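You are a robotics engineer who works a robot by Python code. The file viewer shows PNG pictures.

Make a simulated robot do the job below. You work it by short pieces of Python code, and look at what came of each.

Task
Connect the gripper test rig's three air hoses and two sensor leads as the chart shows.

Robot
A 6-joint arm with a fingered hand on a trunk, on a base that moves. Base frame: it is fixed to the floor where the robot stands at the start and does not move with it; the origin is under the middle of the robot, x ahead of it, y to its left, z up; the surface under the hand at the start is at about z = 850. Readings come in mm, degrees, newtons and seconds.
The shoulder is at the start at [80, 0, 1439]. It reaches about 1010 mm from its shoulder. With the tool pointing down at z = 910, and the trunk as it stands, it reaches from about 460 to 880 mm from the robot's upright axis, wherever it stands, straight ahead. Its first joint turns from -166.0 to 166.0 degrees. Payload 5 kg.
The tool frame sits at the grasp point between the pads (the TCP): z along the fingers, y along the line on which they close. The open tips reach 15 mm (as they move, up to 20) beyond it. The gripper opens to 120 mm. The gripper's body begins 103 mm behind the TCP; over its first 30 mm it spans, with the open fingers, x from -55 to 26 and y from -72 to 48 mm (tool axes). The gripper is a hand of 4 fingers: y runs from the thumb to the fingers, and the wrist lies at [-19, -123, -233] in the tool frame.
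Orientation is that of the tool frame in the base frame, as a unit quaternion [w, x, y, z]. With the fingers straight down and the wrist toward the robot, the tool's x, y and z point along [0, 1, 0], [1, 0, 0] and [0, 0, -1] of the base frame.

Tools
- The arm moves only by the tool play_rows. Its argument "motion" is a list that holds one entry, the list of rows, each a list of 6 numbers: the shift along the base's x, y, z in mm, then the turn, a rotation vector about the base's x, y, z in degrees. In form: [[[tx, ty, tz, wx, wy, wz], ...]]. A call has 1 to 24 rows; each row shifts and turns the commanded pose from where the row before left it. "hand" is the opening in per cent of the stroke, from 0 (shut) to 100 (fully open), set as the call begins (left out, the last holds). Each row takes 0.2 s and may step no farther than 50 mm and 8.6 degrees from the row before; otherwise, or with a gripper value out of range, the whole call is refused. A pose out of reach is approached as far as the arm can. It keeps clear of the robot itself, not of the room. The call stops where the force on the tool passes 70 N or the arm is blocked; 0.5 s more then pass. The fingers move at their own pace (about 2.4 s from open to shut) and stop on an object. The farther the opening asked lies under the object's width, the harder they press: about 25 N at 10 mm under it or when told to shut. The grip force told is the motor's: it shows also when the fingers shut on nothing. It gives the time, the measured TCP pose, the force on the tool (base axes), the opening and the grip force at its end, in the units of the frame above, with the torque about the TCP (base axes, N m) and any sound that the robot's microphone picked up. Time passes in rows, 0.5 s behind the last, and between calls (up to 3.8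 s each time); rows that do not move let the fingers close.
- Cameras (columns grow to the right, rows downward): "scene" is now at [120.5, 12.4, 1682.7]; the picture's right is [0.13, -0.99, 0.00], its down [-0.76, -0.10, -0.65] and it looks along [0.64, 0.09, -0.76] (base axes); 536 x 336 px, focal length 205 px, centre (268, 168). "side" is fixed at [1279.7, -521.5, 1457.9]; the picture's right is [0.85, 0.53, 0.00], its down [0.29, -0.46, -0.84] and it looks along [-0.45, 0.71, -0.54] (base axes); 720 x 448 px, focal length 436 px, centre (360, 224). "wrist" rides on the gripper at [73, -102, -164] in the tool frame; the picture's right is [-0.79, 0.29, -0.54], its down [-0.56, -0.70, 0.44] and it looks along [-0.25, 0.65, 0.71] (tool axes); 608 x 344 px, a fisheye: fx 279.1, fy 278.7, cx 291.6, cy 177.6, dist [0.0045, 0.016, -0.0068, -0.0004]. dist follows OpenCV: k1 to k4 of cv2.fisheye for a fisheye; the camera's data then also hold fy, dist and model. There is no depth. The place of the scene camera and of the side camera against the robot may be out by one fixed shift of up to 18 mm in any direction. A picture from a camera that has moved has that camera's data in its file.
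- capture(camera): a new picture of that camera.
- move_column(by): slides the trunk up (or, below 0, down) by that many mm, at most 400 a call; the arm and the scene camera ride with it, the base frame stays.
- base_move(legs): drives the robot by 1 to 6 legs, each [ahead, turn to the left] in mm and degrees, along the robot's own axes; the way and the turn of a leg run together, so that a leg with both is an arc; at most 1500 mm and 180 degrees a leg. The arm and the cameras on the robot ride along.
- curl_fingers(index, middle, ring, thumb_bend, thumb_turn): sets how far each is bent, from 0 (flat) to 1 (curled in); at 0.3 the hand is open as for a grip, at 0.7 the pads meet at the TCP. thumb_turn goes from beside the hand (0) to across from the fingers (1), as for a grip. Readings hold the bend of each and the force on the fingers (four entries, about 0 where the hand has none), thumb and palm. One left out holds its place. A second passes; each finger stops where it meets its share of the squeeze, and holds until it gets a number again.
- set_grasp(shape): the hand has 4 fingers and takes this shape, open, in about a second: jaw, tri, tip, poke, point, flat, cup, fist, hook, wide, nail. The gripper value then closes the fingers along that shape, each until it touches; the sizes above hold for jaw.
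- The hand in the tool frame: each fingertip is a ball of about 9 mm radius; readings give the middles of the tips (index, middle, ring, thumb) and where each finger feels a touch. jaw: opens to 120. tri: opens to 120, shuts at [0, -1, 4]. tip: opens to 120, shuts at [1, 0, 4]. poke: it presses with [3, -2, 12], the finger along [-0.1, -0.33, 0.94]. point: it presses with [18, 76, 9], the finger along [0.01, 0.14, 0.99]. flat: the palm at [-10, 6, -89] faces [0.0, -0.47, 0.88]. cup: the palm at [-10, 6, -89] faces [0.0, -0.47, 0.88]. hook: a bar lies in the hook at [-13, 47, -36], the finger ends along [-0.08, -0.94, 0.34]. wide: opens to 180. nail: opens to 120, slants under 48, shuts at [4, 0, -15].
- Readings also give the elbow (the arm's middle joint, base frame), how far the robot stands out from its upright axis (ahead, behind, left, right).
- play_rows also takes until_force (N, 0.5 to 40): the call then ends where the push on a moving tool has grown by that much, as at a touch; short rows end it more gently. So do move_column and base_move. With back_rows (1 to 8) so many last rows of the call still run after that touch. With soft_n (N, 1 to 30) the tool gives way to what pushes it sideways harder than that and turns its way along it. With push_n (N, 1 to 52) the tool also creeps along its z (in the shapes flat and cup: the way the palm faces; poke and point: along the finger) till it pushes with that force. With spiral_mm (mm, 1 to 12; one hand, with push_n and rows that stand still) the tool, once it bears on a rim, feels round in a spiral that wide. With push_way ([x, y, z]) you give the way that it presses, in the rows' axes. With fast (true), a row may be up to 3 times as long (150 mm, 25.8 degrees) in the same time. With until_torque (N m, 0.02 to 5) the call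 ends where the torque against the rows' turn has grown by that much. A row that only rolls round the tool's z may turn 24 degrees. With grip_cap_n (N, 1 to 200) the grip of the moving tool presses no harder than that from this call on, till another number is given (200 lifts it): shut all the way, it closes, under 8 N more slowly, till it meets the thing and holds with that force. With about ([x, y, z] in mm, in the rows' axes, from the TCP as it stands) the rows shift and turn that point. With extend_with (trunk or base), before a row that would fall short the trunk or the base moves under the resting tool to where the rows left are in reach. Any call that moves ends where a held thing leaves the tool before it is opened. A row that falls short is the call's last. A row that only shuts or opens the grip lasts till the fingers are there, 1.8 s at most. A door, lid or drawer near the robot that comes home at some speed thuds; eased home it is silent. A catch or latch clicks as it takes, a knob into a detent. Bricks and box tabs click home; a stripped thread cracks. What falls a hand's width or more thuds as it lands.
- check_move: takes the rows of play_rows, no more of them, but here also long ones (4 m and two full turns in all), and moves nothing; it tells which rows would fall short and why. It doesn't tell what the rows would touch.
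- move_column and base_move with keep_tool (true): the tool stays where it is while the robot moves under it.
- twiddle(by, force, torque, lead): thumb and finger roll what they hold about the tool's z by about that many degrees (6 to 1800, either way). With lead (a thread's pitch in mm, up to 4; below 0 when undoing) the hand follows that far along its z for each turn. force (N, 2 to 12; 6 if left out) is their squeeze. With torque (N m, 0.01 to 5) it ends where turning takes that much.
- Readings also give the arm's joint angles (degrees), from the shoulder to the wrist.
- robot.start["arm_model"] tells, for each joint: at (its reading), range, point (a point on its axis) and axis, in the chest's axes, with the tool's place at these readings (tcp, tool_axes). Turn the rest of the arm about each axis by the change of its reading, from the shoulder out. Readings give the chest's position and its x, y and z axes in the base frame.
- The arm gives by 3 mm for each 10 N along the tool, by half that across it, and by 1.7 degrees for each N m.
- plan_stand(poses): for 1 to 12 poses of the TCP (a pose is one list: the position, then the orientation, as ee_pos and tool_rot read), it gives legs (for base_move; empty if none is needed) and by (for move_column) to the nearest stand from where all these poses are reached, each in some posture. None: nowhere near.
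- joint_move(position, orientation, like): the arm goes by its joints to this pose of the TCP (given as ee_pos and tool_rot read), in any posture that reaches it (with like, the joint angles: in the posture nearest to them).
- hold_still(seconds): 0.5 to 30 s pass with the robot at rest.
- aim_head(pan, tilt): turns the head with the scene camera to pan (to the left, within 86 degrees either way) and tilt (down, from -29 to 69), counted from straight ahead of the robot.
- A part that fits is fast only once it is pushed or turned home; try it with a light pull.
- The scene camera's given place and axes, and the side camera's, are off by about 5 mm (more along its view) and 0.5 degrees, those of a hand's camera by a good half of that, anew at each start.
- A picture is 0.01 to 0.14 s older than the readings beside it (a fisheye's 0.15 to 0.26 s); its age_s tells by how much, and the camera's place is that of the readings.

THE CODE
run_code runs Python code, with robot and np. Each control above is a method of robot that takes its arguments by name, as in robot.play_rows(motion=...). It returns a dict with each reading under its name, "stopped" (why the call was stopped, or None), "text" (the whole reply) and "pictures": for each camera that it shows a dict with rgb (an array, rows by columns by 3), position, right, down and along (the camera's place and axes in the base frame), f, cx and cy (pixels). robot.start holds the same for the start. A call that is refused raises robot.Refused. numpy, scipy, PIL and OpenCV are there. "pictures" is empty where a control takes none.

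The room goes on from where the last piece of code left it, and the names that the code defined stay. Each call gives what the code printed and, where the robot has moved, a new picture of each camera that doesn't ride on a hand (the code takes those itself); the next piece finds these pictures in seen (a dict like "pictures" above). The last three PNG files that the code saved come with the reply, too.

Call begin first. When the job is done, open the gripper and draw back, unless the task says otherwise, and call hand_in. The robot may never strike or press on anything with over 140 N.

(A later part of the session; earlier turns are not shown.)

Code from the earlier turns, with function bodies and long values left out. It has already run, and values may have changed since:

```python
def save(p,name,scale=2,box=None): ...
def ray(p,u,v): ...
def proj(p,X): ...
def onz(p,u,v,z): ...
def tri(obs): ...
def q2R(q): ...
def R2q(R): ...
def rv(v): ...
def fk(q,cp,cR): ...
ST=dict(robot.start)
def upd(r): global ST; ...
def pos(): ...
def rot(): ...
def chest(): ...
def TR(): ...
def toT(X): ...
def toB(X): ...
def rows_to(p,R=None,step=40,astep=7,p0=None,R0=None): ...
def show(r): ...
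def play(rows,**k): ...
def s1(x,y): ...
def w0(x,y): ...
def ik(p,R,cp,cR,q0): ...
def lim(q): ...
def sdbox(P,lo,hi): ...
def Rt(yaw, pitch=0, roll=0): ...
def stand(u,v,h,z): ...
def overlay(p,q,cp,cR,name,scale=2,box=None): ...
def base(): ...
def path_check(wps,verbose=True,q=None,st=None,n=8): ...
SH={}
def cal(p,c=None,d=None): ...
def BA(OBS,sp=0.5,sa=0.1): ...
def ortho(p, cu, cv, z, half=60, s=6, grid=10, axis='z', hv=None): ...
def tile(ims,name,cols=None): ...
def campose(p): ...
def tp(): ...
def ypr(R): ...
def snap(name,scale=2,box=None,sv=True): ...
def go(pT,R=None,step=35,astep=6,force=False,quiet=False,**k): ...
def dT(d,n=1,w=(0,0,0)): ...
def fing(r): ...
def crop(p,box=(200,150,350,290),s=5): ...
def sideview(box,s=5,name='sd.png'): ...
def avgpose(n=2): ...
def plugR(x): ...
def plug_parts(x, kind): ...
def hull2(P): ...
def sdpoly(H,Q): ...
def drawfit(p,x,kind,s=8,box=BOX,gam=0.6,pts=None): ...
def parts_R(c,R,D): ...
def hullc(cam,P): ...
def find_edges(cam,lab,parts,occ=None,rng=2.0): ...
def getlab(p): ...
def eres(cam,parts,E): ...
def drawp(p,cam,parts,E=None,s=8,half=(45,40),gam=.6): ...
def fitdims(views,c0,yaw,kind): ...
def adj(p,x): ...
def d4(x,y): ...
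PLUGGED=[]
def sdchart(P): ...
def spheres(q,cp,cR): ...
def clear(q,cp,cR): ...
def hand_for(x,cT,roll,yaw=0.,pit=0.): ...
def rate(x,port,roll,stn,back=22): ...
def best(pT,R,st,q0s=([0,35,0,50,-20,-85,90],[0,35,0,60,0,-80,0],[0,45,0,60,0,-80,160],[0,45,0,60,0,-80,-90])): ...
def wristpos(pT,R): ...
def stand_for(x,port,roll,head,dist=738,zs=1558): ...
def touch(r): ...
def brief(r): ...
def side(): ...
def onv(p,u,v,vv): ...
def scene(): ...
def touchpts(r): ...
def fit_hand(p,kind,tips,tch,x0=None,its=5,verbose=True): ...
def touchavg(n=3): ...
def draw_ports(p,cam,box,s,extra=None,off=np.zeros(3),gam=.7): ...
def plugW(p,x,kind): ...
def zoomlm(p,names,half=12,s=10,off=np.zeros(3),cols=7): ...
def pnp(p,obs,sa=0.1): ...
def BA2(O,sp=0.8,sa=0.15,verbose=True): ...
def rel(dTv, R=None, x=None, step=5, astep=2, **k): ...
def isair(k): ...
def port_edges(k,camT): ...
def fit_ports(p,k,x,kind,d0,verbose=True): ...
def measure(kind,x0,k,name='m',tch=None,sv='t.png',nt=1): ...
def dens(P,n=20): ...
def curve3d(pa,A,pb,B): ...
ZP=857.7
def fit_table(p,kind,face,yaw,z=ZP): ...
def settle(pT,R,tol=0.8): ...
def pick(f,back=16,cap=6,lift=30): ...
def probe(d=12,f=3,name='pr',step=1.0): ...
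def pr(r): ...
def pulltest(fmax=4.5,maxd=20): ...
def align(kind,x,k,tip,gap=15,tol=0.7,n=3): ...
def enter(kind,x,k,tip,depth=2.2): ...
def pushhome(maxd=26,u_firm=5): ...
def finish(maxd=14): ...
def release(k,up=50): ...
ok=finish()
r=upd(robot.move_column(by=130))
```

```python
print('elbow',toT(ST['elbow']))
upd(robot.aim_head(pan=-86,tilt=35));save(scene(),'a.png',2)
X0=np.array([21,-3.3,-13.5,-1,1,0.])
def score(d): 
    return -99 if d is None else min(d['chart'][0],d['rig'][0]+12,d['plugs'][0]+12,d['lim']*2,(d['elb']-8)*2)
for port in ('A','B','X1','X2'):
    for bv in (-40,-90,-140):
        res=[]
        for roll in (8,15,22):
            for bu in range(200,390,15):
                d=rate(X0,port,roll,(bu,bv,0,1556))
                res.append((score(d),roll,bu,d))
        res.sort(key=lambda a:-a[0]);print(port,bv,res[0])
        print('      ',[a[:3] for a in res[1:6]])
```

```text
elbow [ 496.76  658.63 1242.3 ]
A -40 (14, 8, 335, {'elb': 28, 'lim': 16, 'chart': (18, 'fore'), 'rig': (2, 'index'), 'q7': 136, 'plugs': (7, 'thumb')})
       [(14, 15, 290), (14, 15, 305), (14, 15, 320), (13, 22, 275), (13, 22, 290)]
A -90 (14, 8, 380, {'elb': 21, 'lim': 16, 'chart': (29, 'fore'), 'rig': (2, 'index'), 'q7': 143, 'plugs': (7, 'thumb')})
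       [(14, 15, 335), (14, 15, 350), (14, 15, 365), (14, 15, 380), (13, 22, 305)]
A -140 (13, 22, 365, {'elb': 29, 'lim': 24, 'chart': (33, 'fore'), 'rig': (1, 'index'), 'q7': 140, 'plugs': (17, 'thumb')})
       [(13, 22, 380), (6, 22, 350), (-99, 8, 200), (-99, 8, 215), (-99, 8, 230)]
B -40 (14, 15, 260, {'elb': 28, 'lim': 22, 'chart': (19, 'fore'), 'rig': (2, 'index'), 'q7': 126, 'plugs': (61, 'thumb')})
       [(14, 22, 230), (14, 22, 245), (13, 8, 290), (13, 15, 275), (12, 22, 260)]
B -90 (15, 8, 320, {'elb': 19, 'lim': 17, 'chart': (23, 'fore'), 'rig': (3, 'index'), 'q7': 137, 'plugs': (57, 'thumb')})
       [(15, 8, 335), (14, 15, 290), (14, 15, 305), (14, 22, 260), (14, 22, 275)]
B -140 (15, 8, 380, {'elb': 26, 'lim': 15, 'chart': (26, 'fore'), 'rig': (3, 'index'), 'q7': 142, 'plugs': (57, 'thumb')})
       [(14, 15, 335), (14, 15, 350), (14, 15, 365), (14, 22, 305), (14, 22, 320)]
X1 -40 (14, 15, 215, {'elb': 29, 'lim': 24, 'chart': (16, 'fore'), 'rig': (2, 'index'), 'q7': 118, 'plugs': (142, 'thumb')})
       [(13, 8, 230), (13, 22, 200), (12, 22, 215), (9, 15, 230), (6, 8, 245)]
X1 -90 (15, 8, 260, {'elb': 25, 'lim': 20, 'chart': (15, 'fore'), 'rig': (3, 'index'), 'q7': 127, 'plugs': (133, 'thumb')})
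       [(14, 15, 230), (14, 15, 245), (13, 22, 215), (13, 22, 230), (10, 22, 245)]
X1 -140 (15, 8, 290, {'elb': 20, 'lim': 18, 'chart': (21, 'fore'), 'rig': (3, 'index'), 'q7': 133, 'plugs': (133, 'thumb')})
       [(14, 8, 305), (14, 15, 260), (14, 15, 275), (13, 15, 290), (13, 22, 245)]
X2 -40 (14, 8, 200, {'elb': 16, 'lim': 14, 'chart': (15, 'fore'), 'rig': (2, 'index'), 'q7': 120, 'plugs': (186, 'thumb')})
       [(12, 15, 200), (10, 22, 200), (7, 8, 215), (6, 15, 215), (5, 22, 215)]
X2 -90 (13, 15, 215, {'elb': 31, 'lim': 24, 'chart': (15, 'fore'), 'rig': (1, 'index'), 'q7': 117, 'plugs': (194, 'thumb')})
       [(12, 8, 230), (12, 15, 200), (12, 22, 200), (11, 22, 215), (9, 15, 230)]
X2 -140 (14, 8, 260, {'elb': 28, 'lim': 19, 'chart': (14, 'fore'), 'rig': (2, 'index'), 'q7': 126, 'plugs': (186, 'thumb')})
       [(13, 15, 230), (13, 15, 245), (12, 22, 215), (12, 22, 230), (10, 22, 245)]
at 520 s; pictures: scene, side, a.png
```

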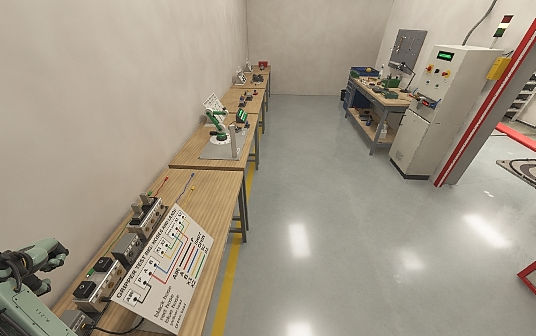

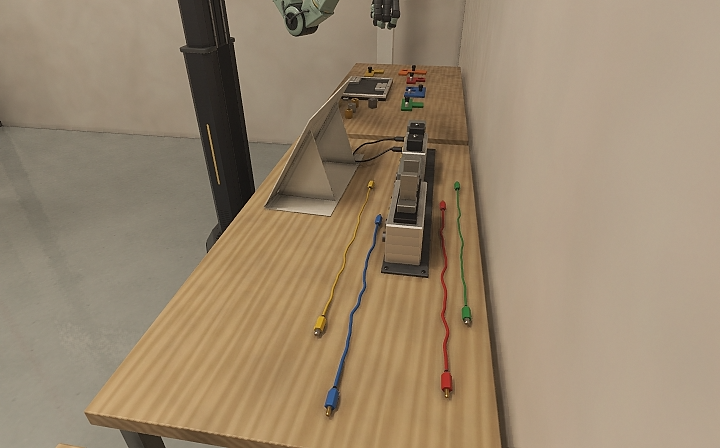

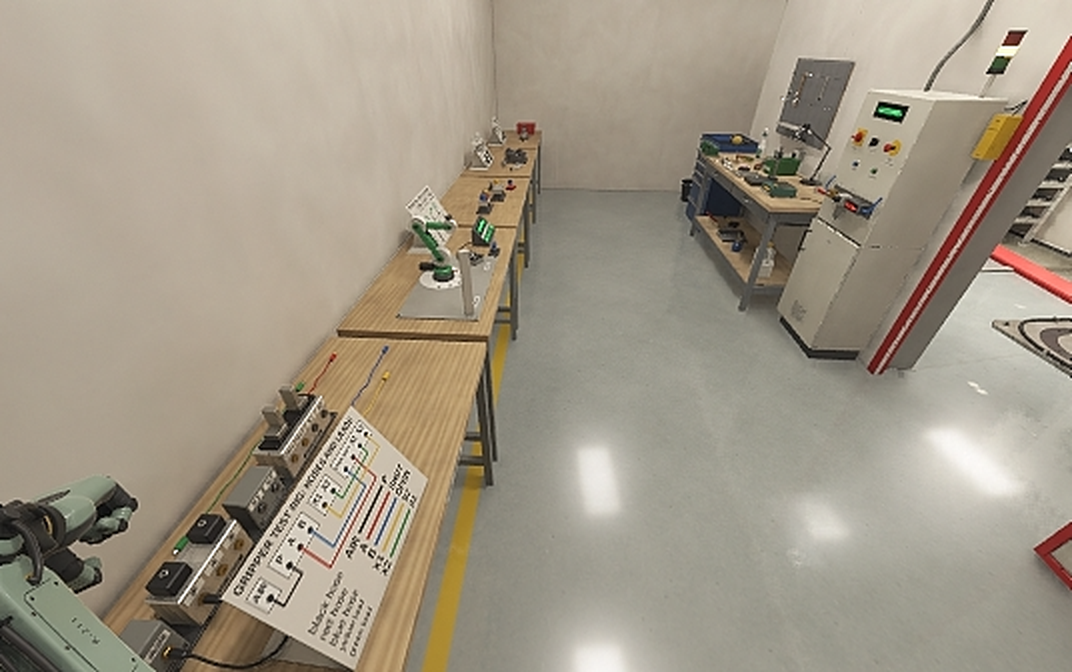

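```python
upd(robot.aim_head(pan=0,tilt=50))
b=base()
r=upd(robot.base_move(legs=[[-52,0],[0,-90-b[2]]]));show(r);print(base())
b=base()
r=upd(robot.base_move(legs=[[b[1]+110,0]]));show(r);print(base())
b=base()
r=upd(robot.base_move(legs=[[0,-b[2]]]));show(r);print(base())
```

```text
stop: None | T [-223.12  144.16 1249.3 ] F [-0.08 -0.18  0.2 ] tq [ 0.04 -0.03  0.04] w 24.1 0.0 q [27.8, 35.8, 0.0, 102.1, -17.9, -98.6, 17.8] t 527.6
[128.17 789.99 -90.2 ]
stop: None | T [-243.51 -749.9  1249.5 ] F [0.35 0.07 0.5 ] tq [-0.    0.02 -0.03] w 24.1 0.0 q [27.8, 35.8, 0.0, 102.1, -17.9, -98.6, 17.8] t 532.9
[ 120.97 -111.15  -91.1 ]
stop: None | T [ 777.65 -436.52 1249.4 ] F [ 0.15 -0.17 -0.7 ] tq [-0.02  0.04  0.01] w 24.1 0.0 q [27.7, 35.7, 0.0, 102.1, -18.0, -98.6, 17.8] t 537.8
[ 117.55 -113.42    2.1 ]
at 538 s; pictures: scene, side
```

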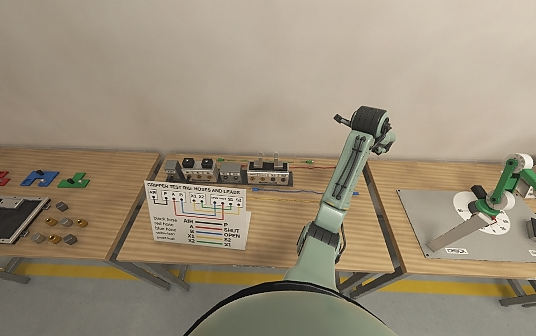

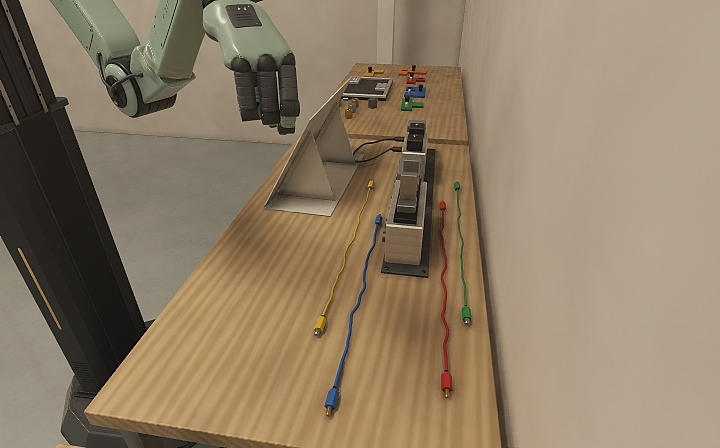

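```python
def reach(pT,R,bus=(120,190,260,330),zs=(1260,1360,1460,1550),bv=-110):
    print('pose',np.round(pT),ypr(R).round())
    for bu in bus:
        s='  u%d:'%bu
        for z in zs:
            st=stand(bu,bv,0,z);q=best(pT,R,st)
            if q is None: s+=' [%d -]'%z
            else:
                c=clear(q,*st);m=min((v[0],k) for k,v in c.items() if k!='table')
                s+=' [%d lim%d el%d q7=%d %s%d]'%(z,lim(q),q[3],q[6],m[1][:2],m[0])
        print(s)
print(robot.start['arm_model']['joints'] if 'joints' in robot.start['arm_model'] else robot.start['arm_model'])
reach([810,-403,856],Rt(90));reach([800,-680,920],Rt(90));reach([600,-600,856],Rt(60));reach([812,-115,856],Rt(85));reach([1044,-496,856],Rt(90));reach([800,-385,856],Rt(-90));reach([700,-240,856],Rt(-113));reach([990,-330,856],Rt(55));reach([865,-157,895],Rt(0,0,8))
```

```text
{'at': [-34.97, 45.53, 0.0, 102.55, -22.28, -114.66, 19.49], 'range': [[-164.0, 164.0], [-66.0, 124.0], [0.0, 0.0], [2.0, 147.0], [-164.0, 164.0], [-115.0, 115.0], [-172.0, 172.0]], 'point': [[79.8, -0.2, 105.1], [79.9, -0.2, 0.1], [151.3, 49.8, -85.5], [340.2, 181.9, -257.4], [414.2, 233.7, -185.6], [514.3, 303.7, 10.6], [556.4, 303.8, -45.3]], 'axis': [[0.0001, 0.0001, -1.0], [0.5732, -0.8194, 0.0], [0.0, 0.0, 0.0], [0.5732, -0.8194, 0.0], [0.4331, 0.3029, 0.8489], [0.2666, -0.9427, 0.2004], [0.6018, 0.0004, -0.7987]], 'slides': [False, False, False, False, False, False, False], 'tcp': [637.2, 323.3, -222.4], 'tool_axes': [[-0.0002, 1.0, 0.0004], [1.0, 0.0002, 0.0], [0.0, 0.0004, -1.0]]}
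pose [ 810 -403  856] [90.  0.  0.]
  u120: [1260 lim26 el85 q7=-27 ri198] [1360 lim40 el75 q7=-32 ri198] [1460 lim55 el59 q7=-38 ri198] [1550 lim29 el31 q7=-50 ri198]
  u190: [1260 lim20 el98 q7=-28 ri198] [1360 lim33 el89 q7=-34 ri198] [1460 lim48 el75 q7=-40 ri198] [1550 lim54 el56 q7=-48 ri198]
  u260: [1260 lim14 el109 q7=-30 ch193] [1360 lim28 el100 q7=-37 ch197] [1460 lim42 el87 q7=-43 ri198] [1550 lim56 el70 q7=-51 ri198]
  u330: [1260 lim9 el118 q7=-33 ch166] [1360 lim23 el109 q7=-41 ch161] [1460 lim38 el96 q7=-48 ch183] [1550 lim51 el80 q7=-56 ri198]
pose [ 800 -680  920] [90.  0.  0.]
  u120: [1260 -] [1360 -] [1460 -] [1550 -]
  u190: [1260 lim32 el42 q7=-53 ne2] [1360 lim23 el25 q7=-62 ne2] [1460 -] [1550 -]
  u260: [1260 lim22 el59 q7=-52 ne2] [1360 lim33 el50 q7=-59 ne2] [1460 lim24 el26 q7=-71 ne2] [1550 -]
  u330: [1260 lim15 el70 q7=-53 ne2] [1360 lim25 el62 q7=-60 ne2] [1460 lim39 el47 q7=-69 ne2] [1550 -]
pose [ 600 -600  856] [60.  0.  0.]
  u120: [1260 lim23 el97 q7=-21 ne86] [1360 lim37 el87 q7=-26 ne86] [1460 lim52 el73 q7=-31 ne86] [1550 lim52 el54 q7=-38 ne86]
  u190: [1260 lim18 el104 q7=-26 ne86] [1360 lim32 el95 q7=-31 ne86] [1460 lim47 el81 q7=-37 ne86] [1550 lim61 el63 q7=-44 ne86]
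  u260: [1260 lim14 el109 q7=-31 ne86] [1360 lim28 el100 q7=-37 ne86] [1460 lim42 el86 q7=-44 ne86] [1550 lim56 el70 q7=-51 ne86]
  u330: [1260 lim10 el112 q7=-36 ne86] [1360 lim24 el103 q7=-43 ne86] [1460 lim38 el90 q7=-51 ne86] [1550 lim51 el73 q7=-59 ne86]
pose [ 812 -115  856] [85.  0.  0.]
  u120: [1260 lim22 el105 q7=2 ch9] [1360 lim37 el96 q7=3 ch9] [1460 lim53 el82 q7=3 ch9] [1550 lim63 el65 q7=4 ch9]
  u190: [1260 lim17 el118 q7=2 ch9] [1360 lim33 el109 q7=2 ch9] [1460 lim50 el96 q7=3 ch9] [1550 lim65 el80 q7=4 ch9]
  u260: [1260 lim13 el130 q7=1 ch9] [1360 lim26 el120 q7=2 ch9] [1460 lim39 el107 q7=2 ch9] [1550 lim55 el91 q7=3 ch9]
  u330: [1260 lim5 el141 q7=1 ch9] [1360 lim16 el130 q7=1 ch9] [1460 lim30 el116 q7=2 ch9] [1550 lim46 el100 q7=2 ch9]
pose [1044 -496  856] [90.  0.  0.]
  u120: [1260 -] [1360 -] [1460 -] [1550 -]
  u190: [1260 -] [1360 -] [1460 -] [1550 -]
  u260: [1260 lim37 el39 q7=-37 wa23] [1360 -] [1460 -] [1550 -]
  u330: [1260 lim34 el64 q7=-36 wa23] [1360 lim47 el51 q7=-42 wa23] [1460 lim13 el15 q7=-57 wa23] [1550 -]
pose [ 800 -385  856] [-90.   0.   0.]
  u120: [1260 -] [1360 -] [1460 -] [1550 -]
  u190: [1260 -] [1360 lim4 el13 q7=157 wa154] [1460 -] [1550 -]
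  u260: [1260 -] [1360 -] [1460 lim2 el34 q7=154 wa154] [1550 -]
  u330: [1260 -] [1360 -] [1460 -] [1550 lim11 el35 q7=154 wa154]
pose [ 700 -240  856] [-113.    0.    0.]
  u120: [1260 -] [1360 -] [1460 lim1 el30 q7=-170 ri118] [1550 -]
  u190: [1260 -] [1360 -] [1460 -] [1550 -]
  u260: [1260 -] [1360 -] [1460 -] [1550 -]
  u330: [1260 -] [1360 -] [1460 -] [1550 -]
pose [ 990 -330  856] [55.  0.  0.]
  u120: [1260 lim43 el45 q7=22 ri34] [1360 lim18 el20 q7=29 ri34] [1460 -] [1550 -]
  u190: [1260 lim36 el71 q7=18 ri34] [1360 lim50 el60 q7=21 ri34] [1460 lim36 el38 q7=27 ri34] [1550 -]
  u260: [1260 lim28 el89 q7=15 ri34] [1360 lim42 el79 q7=17 ri34] [1460 lim58 el64 q7=21 ri34] [1550 lim38 el40 q7=28 ri34]
  u330: [1260 lim22 el103 q7=12 ri34] [1360 lim37 el94 q7=14 ri34] [1460 lim52 el80 q7=17 ri34] [1550 lim61 el63 q7=21 ri34]
pose [ 865 -157  895] [ 0. -0.  8.]
  u120: [1260 -] [1360 lim10 el61 q7=85 ri-9] [1460 lim24 el44 q7=94 ri-9] [1550 -]
  u190: [1260 -] [1360 lim1 el81 q7=81 ri-9] [1460 lim14 el69 q7=89 ri-9] [1550 lim29 el51 q7=97 ri-9]
  u260: [1260 -] [1360 -] [1460 lim8 el86 q7=86 ri-9] [1550 lim21 el72 q7=93 ri-9]
  u330: [1260 -] [1360 -] [1460 lim5 el100 q7=84 ri-9] [1550 lim18 el86 q7=92 ri-9]
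at 538 s; pictures: none, as the robot has not moved
```

```python
r=upd(robot.base_move(legs=[[152,0]]));show(r);print(base())
r=upd(robot.move_column(by=-140));show(r);print(toT(chest()[0]))
go([800,-420,1010],Rt(90),step=25)
p=snap('y0');print(toT(chest()[0]))
go([810,-410,925],Rt(90),step=20,hand=24)
p1=snap('y1')
ortho(p1,810,-403,ZP,half=50,s=7).save('o.png')
```

```text
stop: None | T [ 920.98 -432.03 1251.  ] F [ 0.59 -0.14 -0.5 ] tq [ 0.03 -0.02  0.02] w 24.1 0.0 q [27.8, 35.7, 0.0, 102.2, -17.9, -98.6, 17.8] t 539.4
[ 270.02 -110.11    2.4 ]
stop: None | T [ 925.05 -432.63 1109.4 ] F [ 0.28  0.42 -0.2 ] tq [-0.01 -0.01  0.  ] w 24.1 0.1 q [27.8, 35.6, 0.0, 102.2, -17.9, -98.6, 17.9] t 541.7
[ 267.8  -108.66 1414.2 ]
stop: None | T [ 799.53 -419.5  1010.3 ] F [-0.44  0.51 -0.3 ] tq [0.   0.01 0.02] w 24.1 0.1 q [47.8, 21.6, 0.0, 109.2, 26.0, -101.3, -33.6] t 543.9
   > joints allow a turn about the tool's z of: [100.0, -40.0]
y0 T [ 801.43 -421.23 1009.64] ypr [89.77  0.03 -0.24]
[ 268.1  -108.99 1414.2 ]
stop: None | T [ 807.45 -407.41  925.2 ] F [-0.53 -0.75 -0.2 ] tq [0.02 0.   0.01] w 28.0 0.0 q [46.1, 16.2, 0.0, 101.6, 24.8, -89.7, -38.0] t 545.8
   > joints allow a turn about the tool's z of: [120.0, -60.0]
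y1 T [ 808.23 -408.38  924.59] ypr [90.4  -0.15  0.16]
at 546 s; pictures: scene, side, y0.png, y1.png, o.png
```

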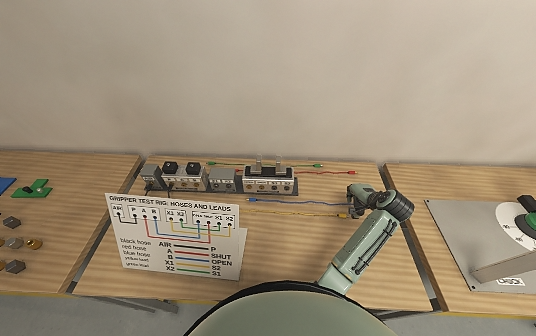

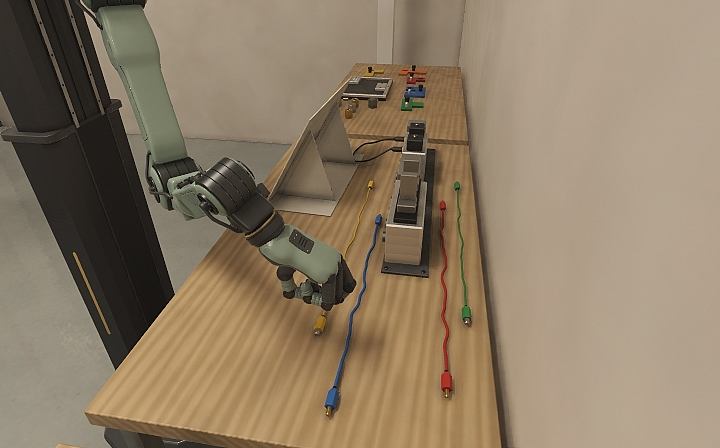

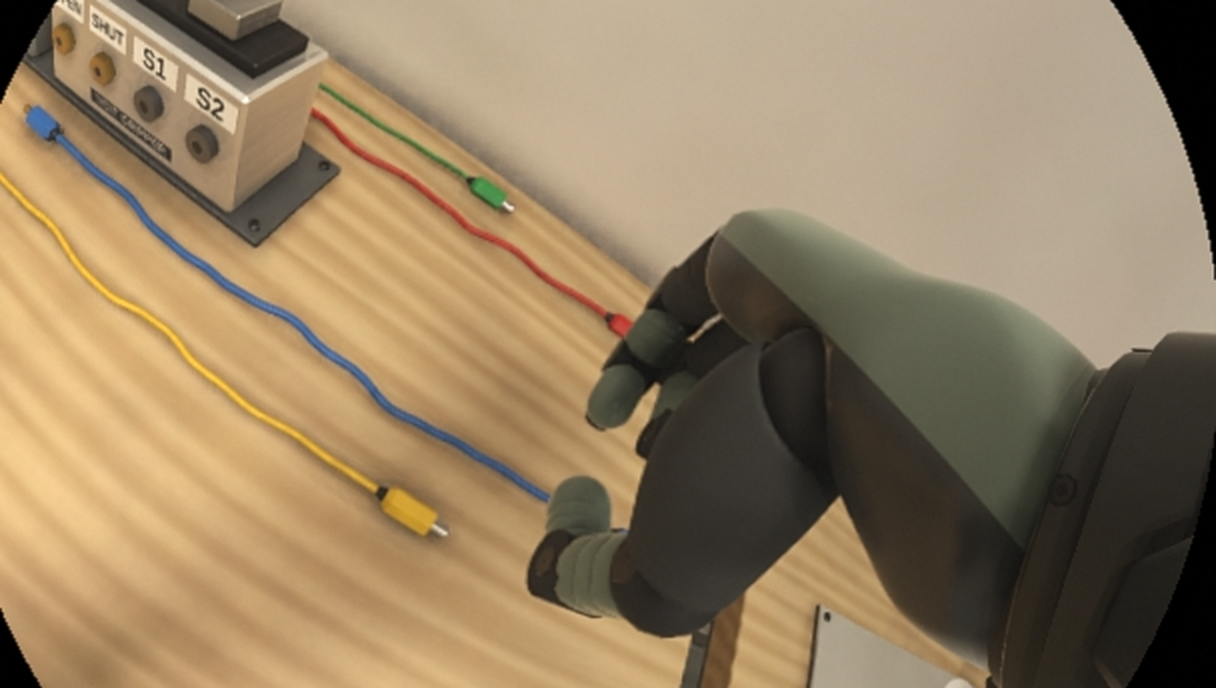

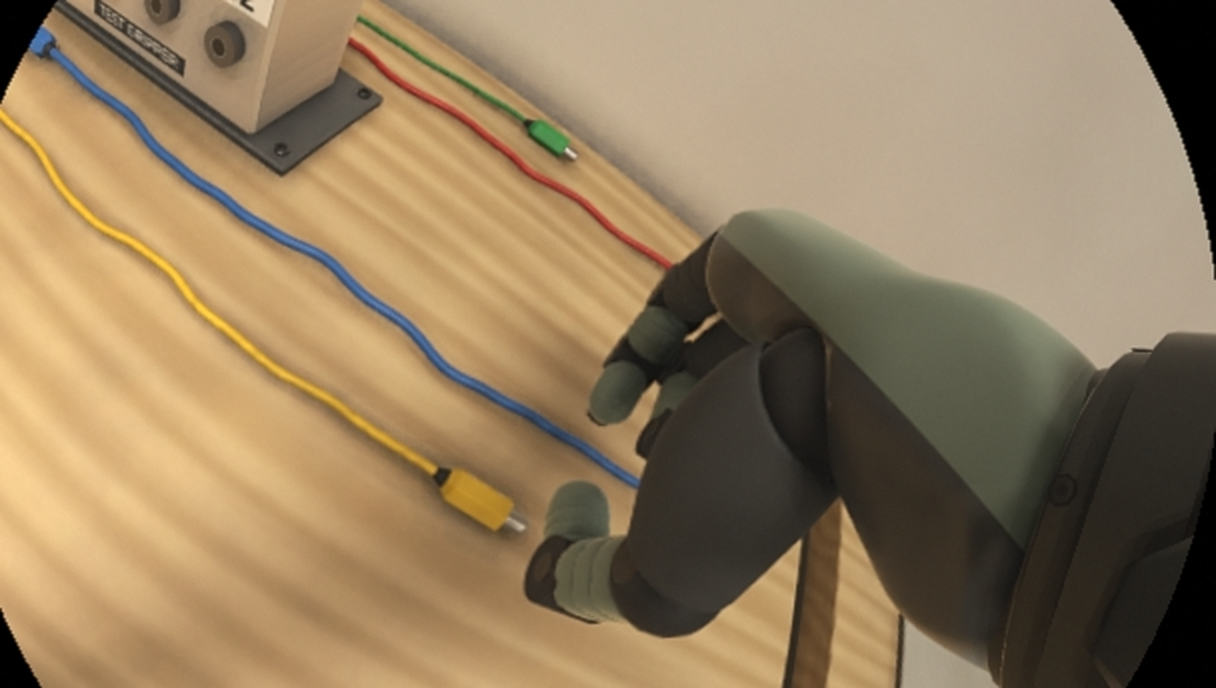

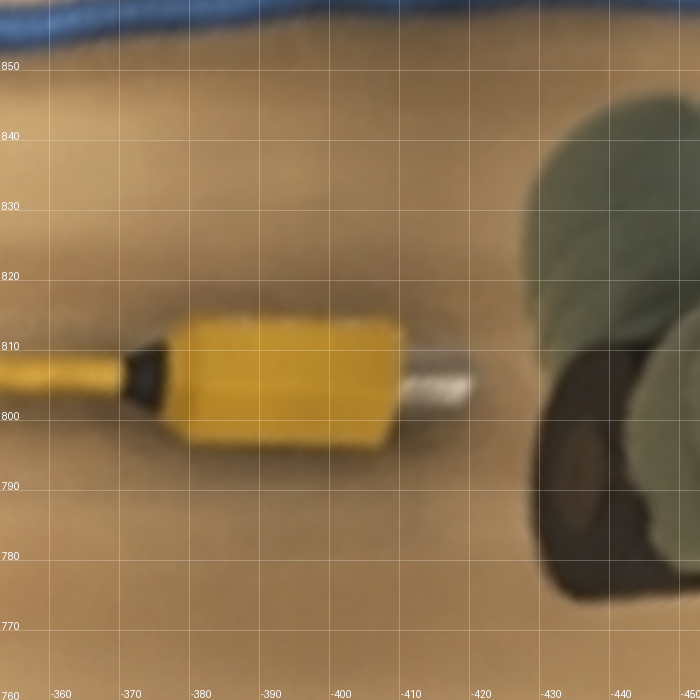

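```python
f,i1=fit_table(p1,'sen',(805.5,-408),-90)
p=SH['y0']
i2=draw_ports(p,cal(p),(10,0,140,100),7)
tile([i1,i2],'t.png')
def rev(f,L=32):
    a=np.array([np.cos(np.radians(f[2])),np.sin(np.radians(f[2]))]);return np.r_[f[:2]-a*L,(f[2]+360)%360-180]
print(f,rev(f))
```

```text
table fit [ 805.43 -408.06  -89.96] ee-cam [-0.6   1.11  0.51]
[ 805.13 -407.51  -89.96] [ 805.11 -375.51   90.04]
at 546 s; pictures: t.png
```

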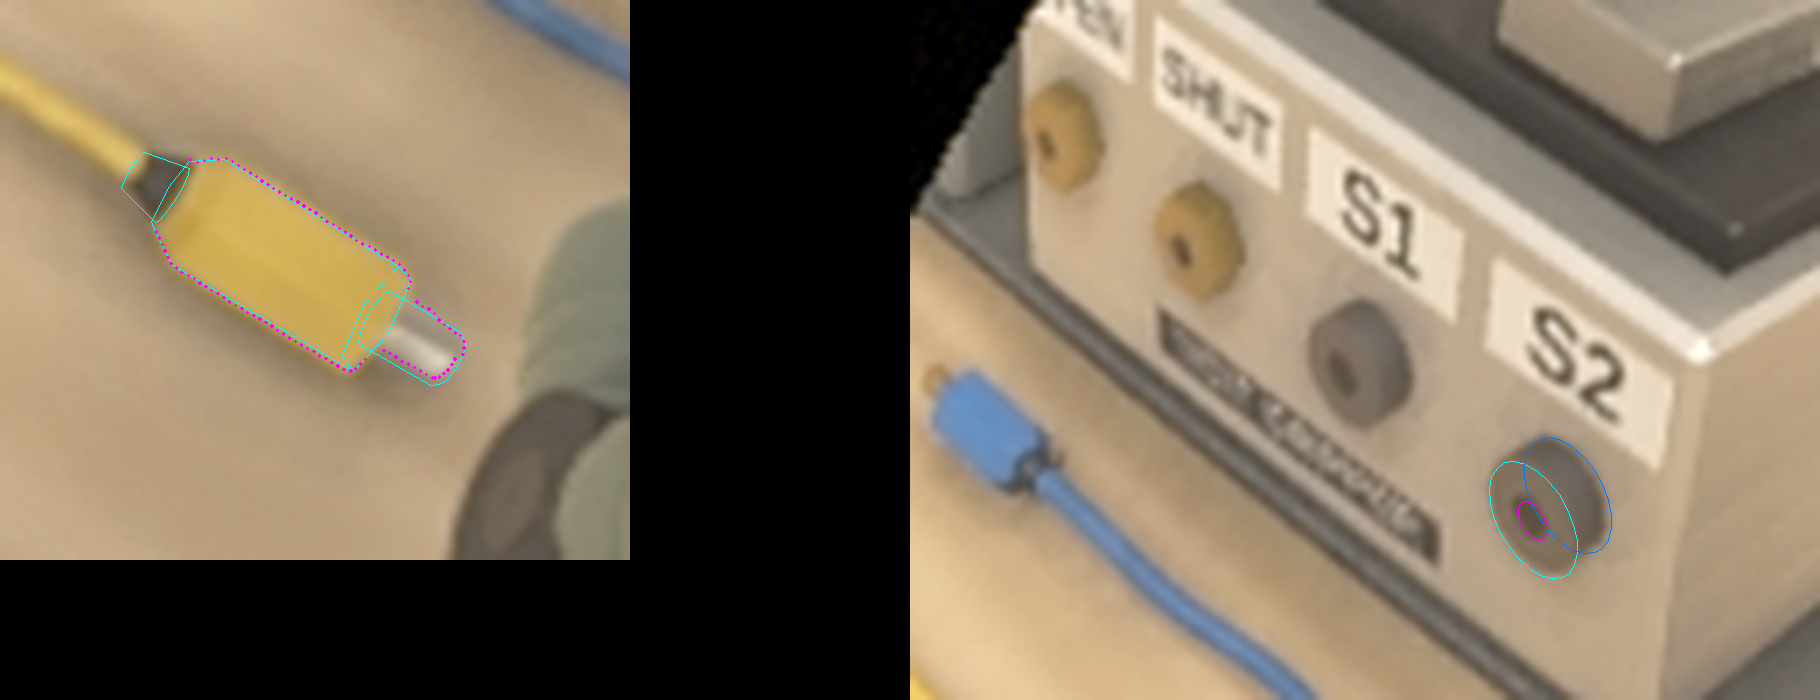

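```python
ims=pick(rev(f),back=17)
tile(ims,'t.png')
```

```text
stop: stopped in row 9: the force on the tool changed by as much as was asked; the commanded pose now lies on the row's line, as far along as the tool got | T [ 805.28 -396.99  844.5 ] F [-1.19 -0.26  1.3 ] tq [-0.01 -0.06  0.02] w 28.8 0.1 q [45.2, 11.6, 0.0, 94.1, 24.8, -77.9, -42.5] t 552.4
   > touch: [[8.5, 18.9, -6.1], -, -, -]
   > joints allow a turn about the tool's z of: [140.0, -140.0]
   > stopped in row 9: the force on the tool changed by as much as was asked; the commanded pose now lies on the row's line, as far along as the tool got
pk0 T [ 805.98 -398.19  843.2 ] ypr [90.36  0.29 -0.09]
556.1 w 13.2 6.5 I [5.0, 14.8, -14.9] T [2.7, -18.1, -16.9] ['touch: [[5.3, 7.8, -12.5], -, -, [2.4, -10.5, -13.8]]'] 6.1 5.3 None
pk1 T [ 806.53 -398.37  843.16] ypr [90.43  0.33 -0.2 ]
558.0 w 12.5 6.0 I [5.0, 14.8, -14.9] T [2.7, -18.1, -16.9] ['touch: [[5.6, 6.6, -13.6], -, -, [2.5, -10.3, -12.8]]'] 4.2 3.9 None
pk2 T [ 805.59 -398.72  871.67] ypr [90.29  0.25 -0.1 ]
at 559 s; pictures: scene, side, t.png
```

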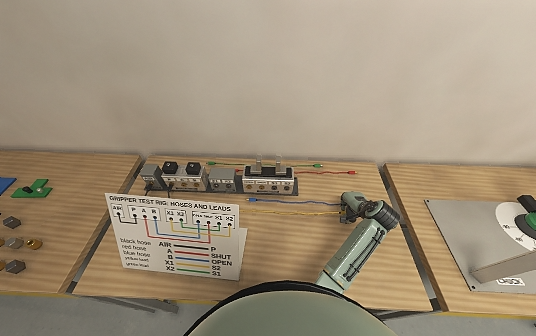

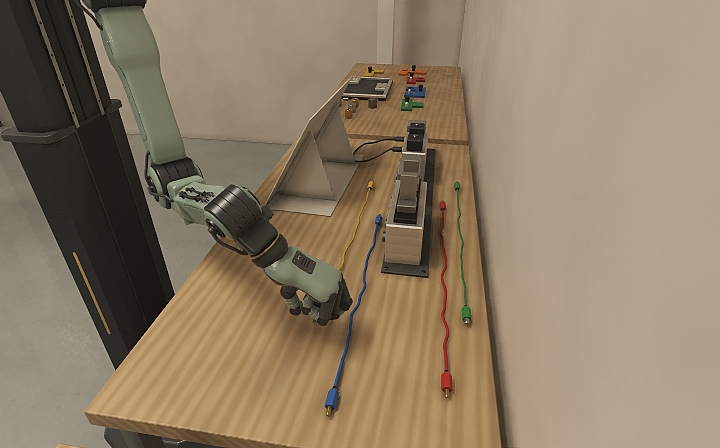

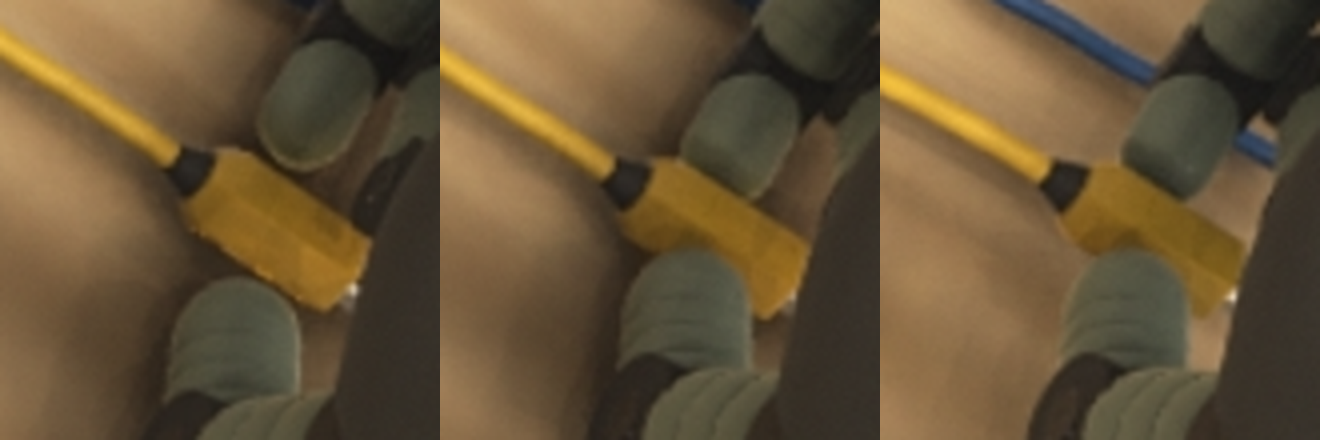

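```python
def topview(name='top.png',box=((480,1140),(-700,120)),s=1.5,z=ZP,p=None,grid=50):
    (u0,u1),(v0,v1)=box
    p=side() if p is None else p
    im=ortho(p,(u0+u1)/2,(v0+v1)/2,z,half=(u1-u0)/2,hv=(v1-v0)/2,s=s,grid=grid)
    if name: im.save(name)
    return im
go([785,-560,885],Rt(88),step=12);brief(ST)
go([760,-670,890],Rt(85),step=12);brief(ST)
p=snap('y2');topview()
```

```text
stop: None | T [ 785.38 -556.08  887.4 ] F [-0.92  0.92 -0.4 ] tq [-0.   -0.01 -0.02] w 12.5 6.5 q [58.4, 27.9, 0.0, 76.5, 29.7, -81.9, -52.4] t 561.7
   > touch: [[4.5, 6.7, -13.7], -, -, [3.6, -11.2, -13.5]]
   > joints allow a turn about the tool's z of: [160.0, -60.0]
561.7 w 12.5 6.5 I [5.0, 14.8, -14.9] T [2.7, -18.1, -16.9] ['touch: [[4.5, 6.7, -13.7], -, -, [3.6, -11.2, -13.5]]'] 4.2 3.7 None
stop: None | T [ 758.7  -670.15  889.4 ] F [ 0.15  0.37 -1.  ] tq [ 0.01 -0.01  0.  ] w 12.4 5.9 q [65.7, 41.9, 0.0, 52.4, 32.0, -75.3, -61.8] t 564.2
   > touch: [[5.5, 6.9, -14.4], -, -, [3.0, -11.0, -13.1]]
   > joints allow a turn about the tool's z of: [130.0, -20.0]
564.2 w 12.4 5.9 I [5.0, 14.8, -14.9] T [2.7, -18.1, -16.9] ['touch: [[5.5, 6.9, -14.4], -, -, [3.0, -11.0, -13.1]]'] 4.2 3.7 None
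y2 T [ 758.77 -670.08  888.85] ypr [85.35  0.27  0.05]
at 565 s; pictures: scene, side, y2.png, top.png
```

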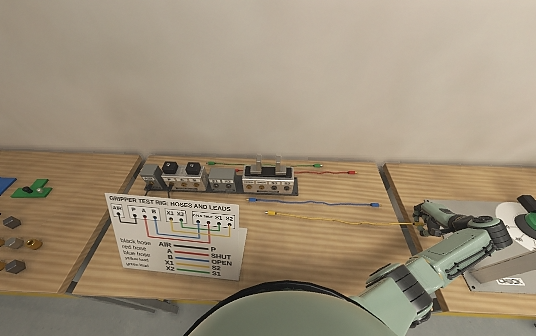

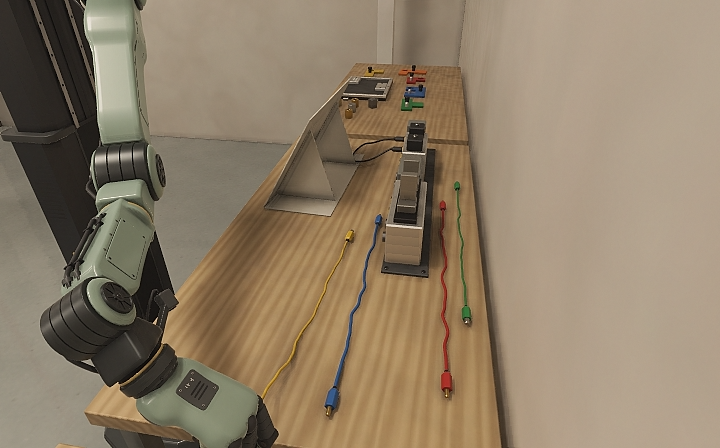

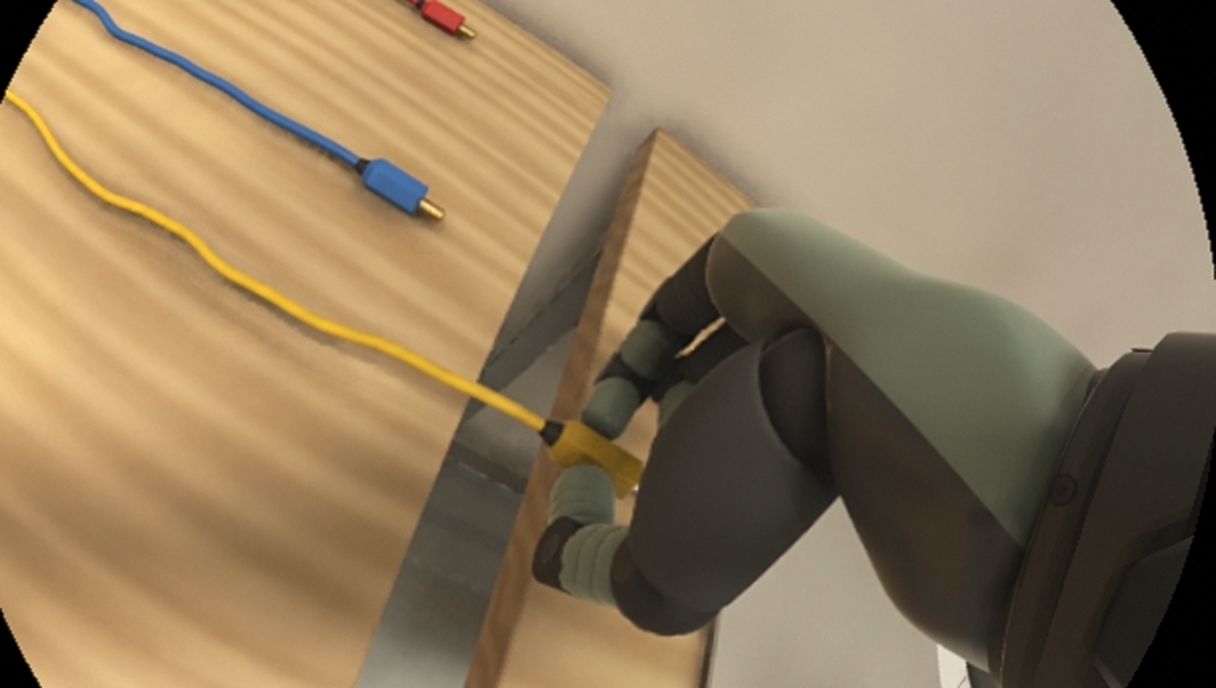

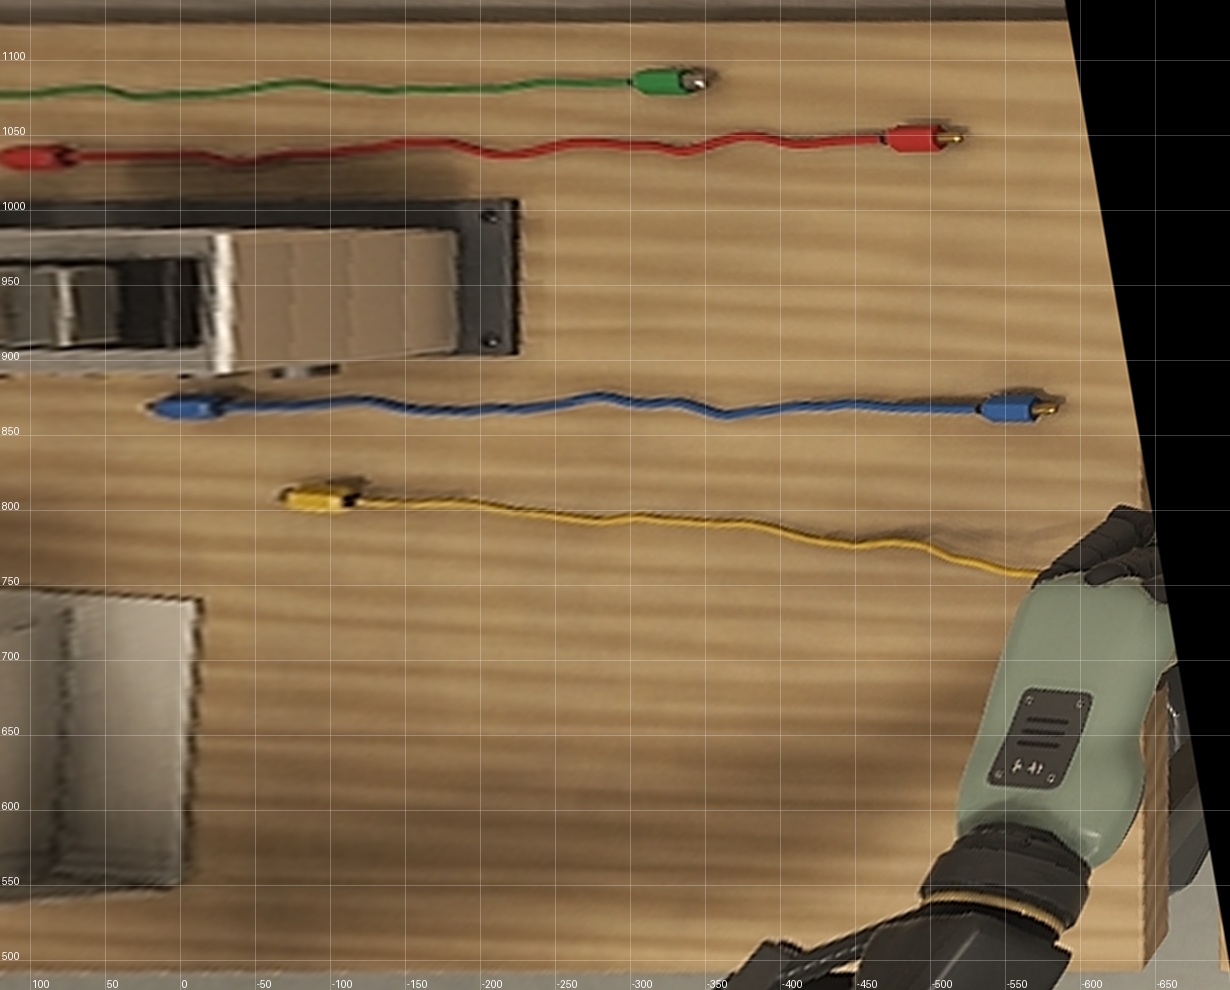

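```python
go([740,-670,1090],Rt(85),step=12);brief(ST)
p=snap('y2');topview(s=1.2)
```

```text
stop: None | T [ 740.66 -670.04 1089.9 ] F [ 0.18 -0.08  0.3 ] tq [ 0.01 -0.   -0.03] w 12.5 5.8 q [67.1, 47.9, 0.0, 75.3, 31.8, -100.5, -47.2] t 568.6
   > touch: [[5.0, 7.6, -14.0], -, -, [3.6, -10.7, -12.9]]
   > joints allow a turn about the tool's z of: [130.0, -50.0]
568.6 w 12.5 5.8 I [5.0, 14.8, -14.9] T [2.7, -18.1, -16.9] ['touch: [[5.0, 7.6, -14.0], -, -, [3.6, -10.7, -12.9]]'] 4.0 3.5 None
y2 T [ 740.71 -671.56 1090.17] ypr [84.79  0.04 -0.02]
at 569 s; pictures: scene, side, y2.png, top.png
```

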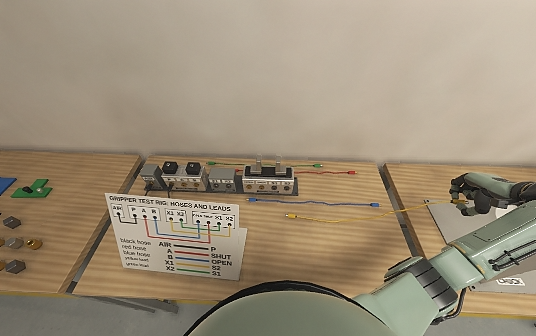

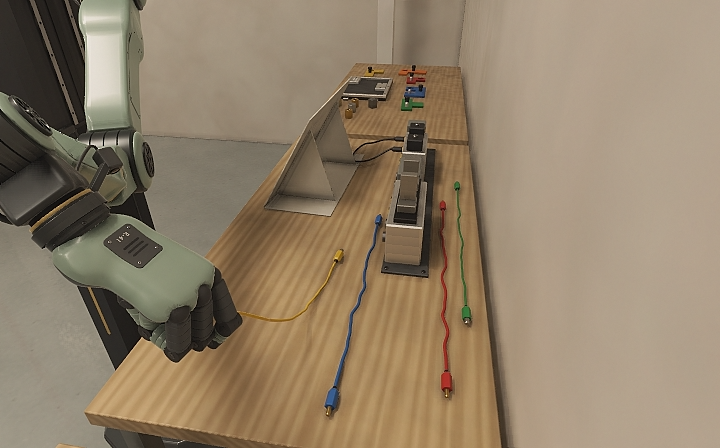

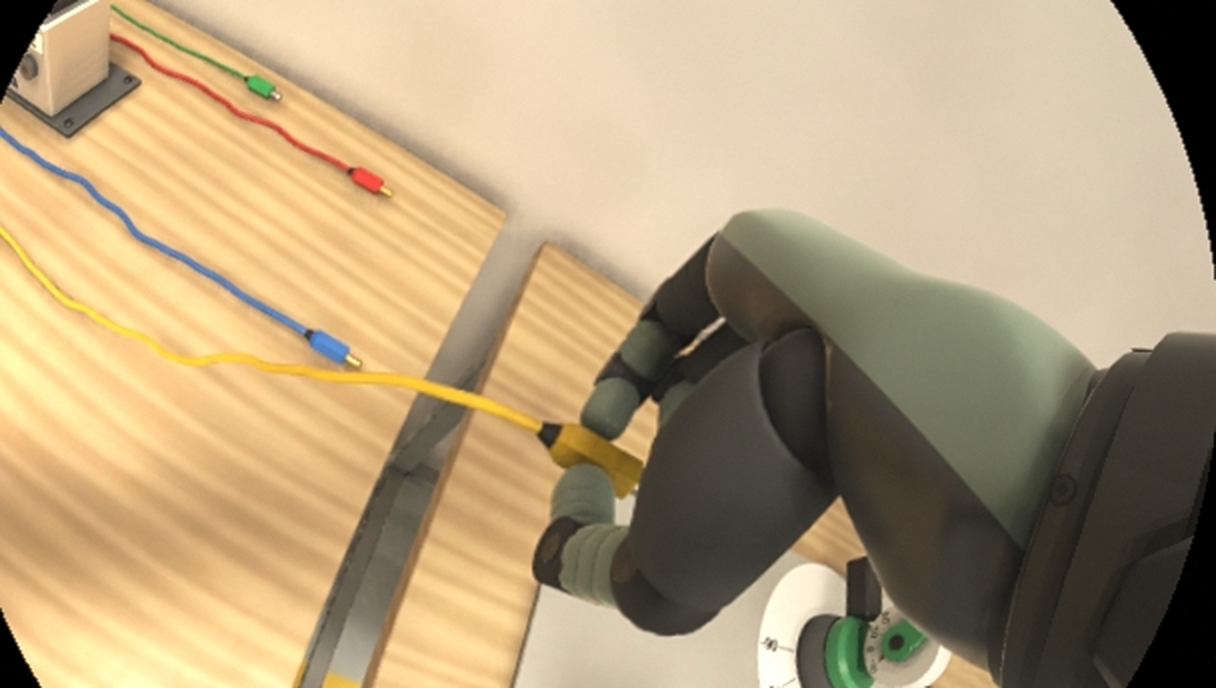

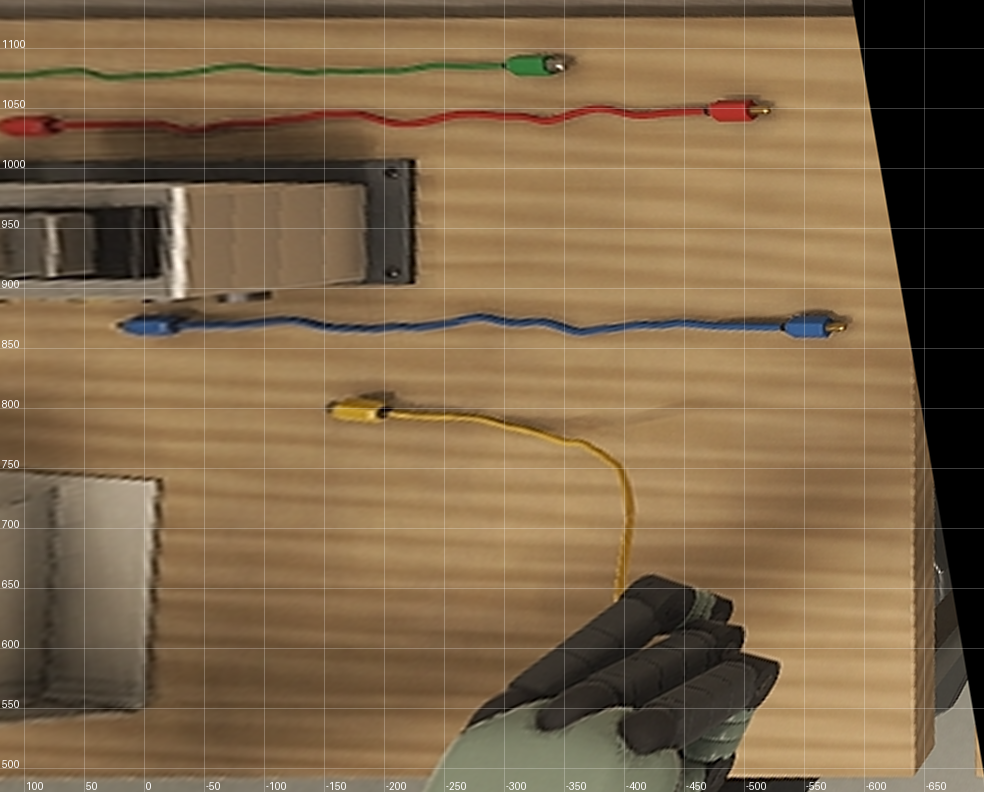

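```python
go([670,-635,1010],Rt(55),step=12,astep=3)
go([620,-605,920],Rt(28),step=10,astep=3)
go([595,-590,865],Rt(15),step=8,astep=3);brief(ST)
p=snap('y2');topview(s=1.2)
```

```text
stop: None | T [ 669.71 -633.08 1009.  ] F [0.04 0.09 0.4 ] tq [-0.01  0.02  0.03] w 12.5 6.3 q [68.2, 27.8, 0.0, 98.9, 17.9, -93.6, -24.5] t 571.7
   > touch: [[5.0, 6.9, -14.2], -, -, [2.3, -11.2, -12.3]]
   > joints allow a turn about the tool's z of: [100.0, -70.0]
stop: None | T [ 621.61 -604.17  920.5 ] F [0.32 0.52 0.2 ] tq [-0.01  0.03  0.01] w 12.1 6.4 q [65.8, 13.0, 0.0, 105.2, 0.9, -81.1, -1.3] t 574.4
   > touch: [[4.7, 6.8, -13.6], -, -, [3.0, -9.8, -12.5]]
   > joints allow a turn about the tool's z of: [90.0, -110.0]
stop: None | T [ 594.57 -590.27  865.2 ] F [ 1.77  0.35 -0.3 ] tq [-0.02 -0.01 -0.02] w 12.1 6.0 q [64.1, 7.6, 0.0, 103.2, -8.2, -74.9, 12.7] t 576.4
   > touch: [[5.2, 6.7, -13.9], -, -, [2.6, -10.6, -12.5]]
   > joints allow a turn about the tool's z of: [90.0, -140.0]
576.4 w 12.1 6.0 I [5.0, 14.8, -14.9] T [3.4, -18.1, -16.3] ['touch: [[5.2, 6.7, -13.9], -, -, [2.6, -10.6, -12.5]]'] 4.7 4.4 None
y2 T [ 596.92 -588.91  865.41] ypr [15.04  0.19  0.18]
at 577 s; pictures: scene, side, y2.png, top.png
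```

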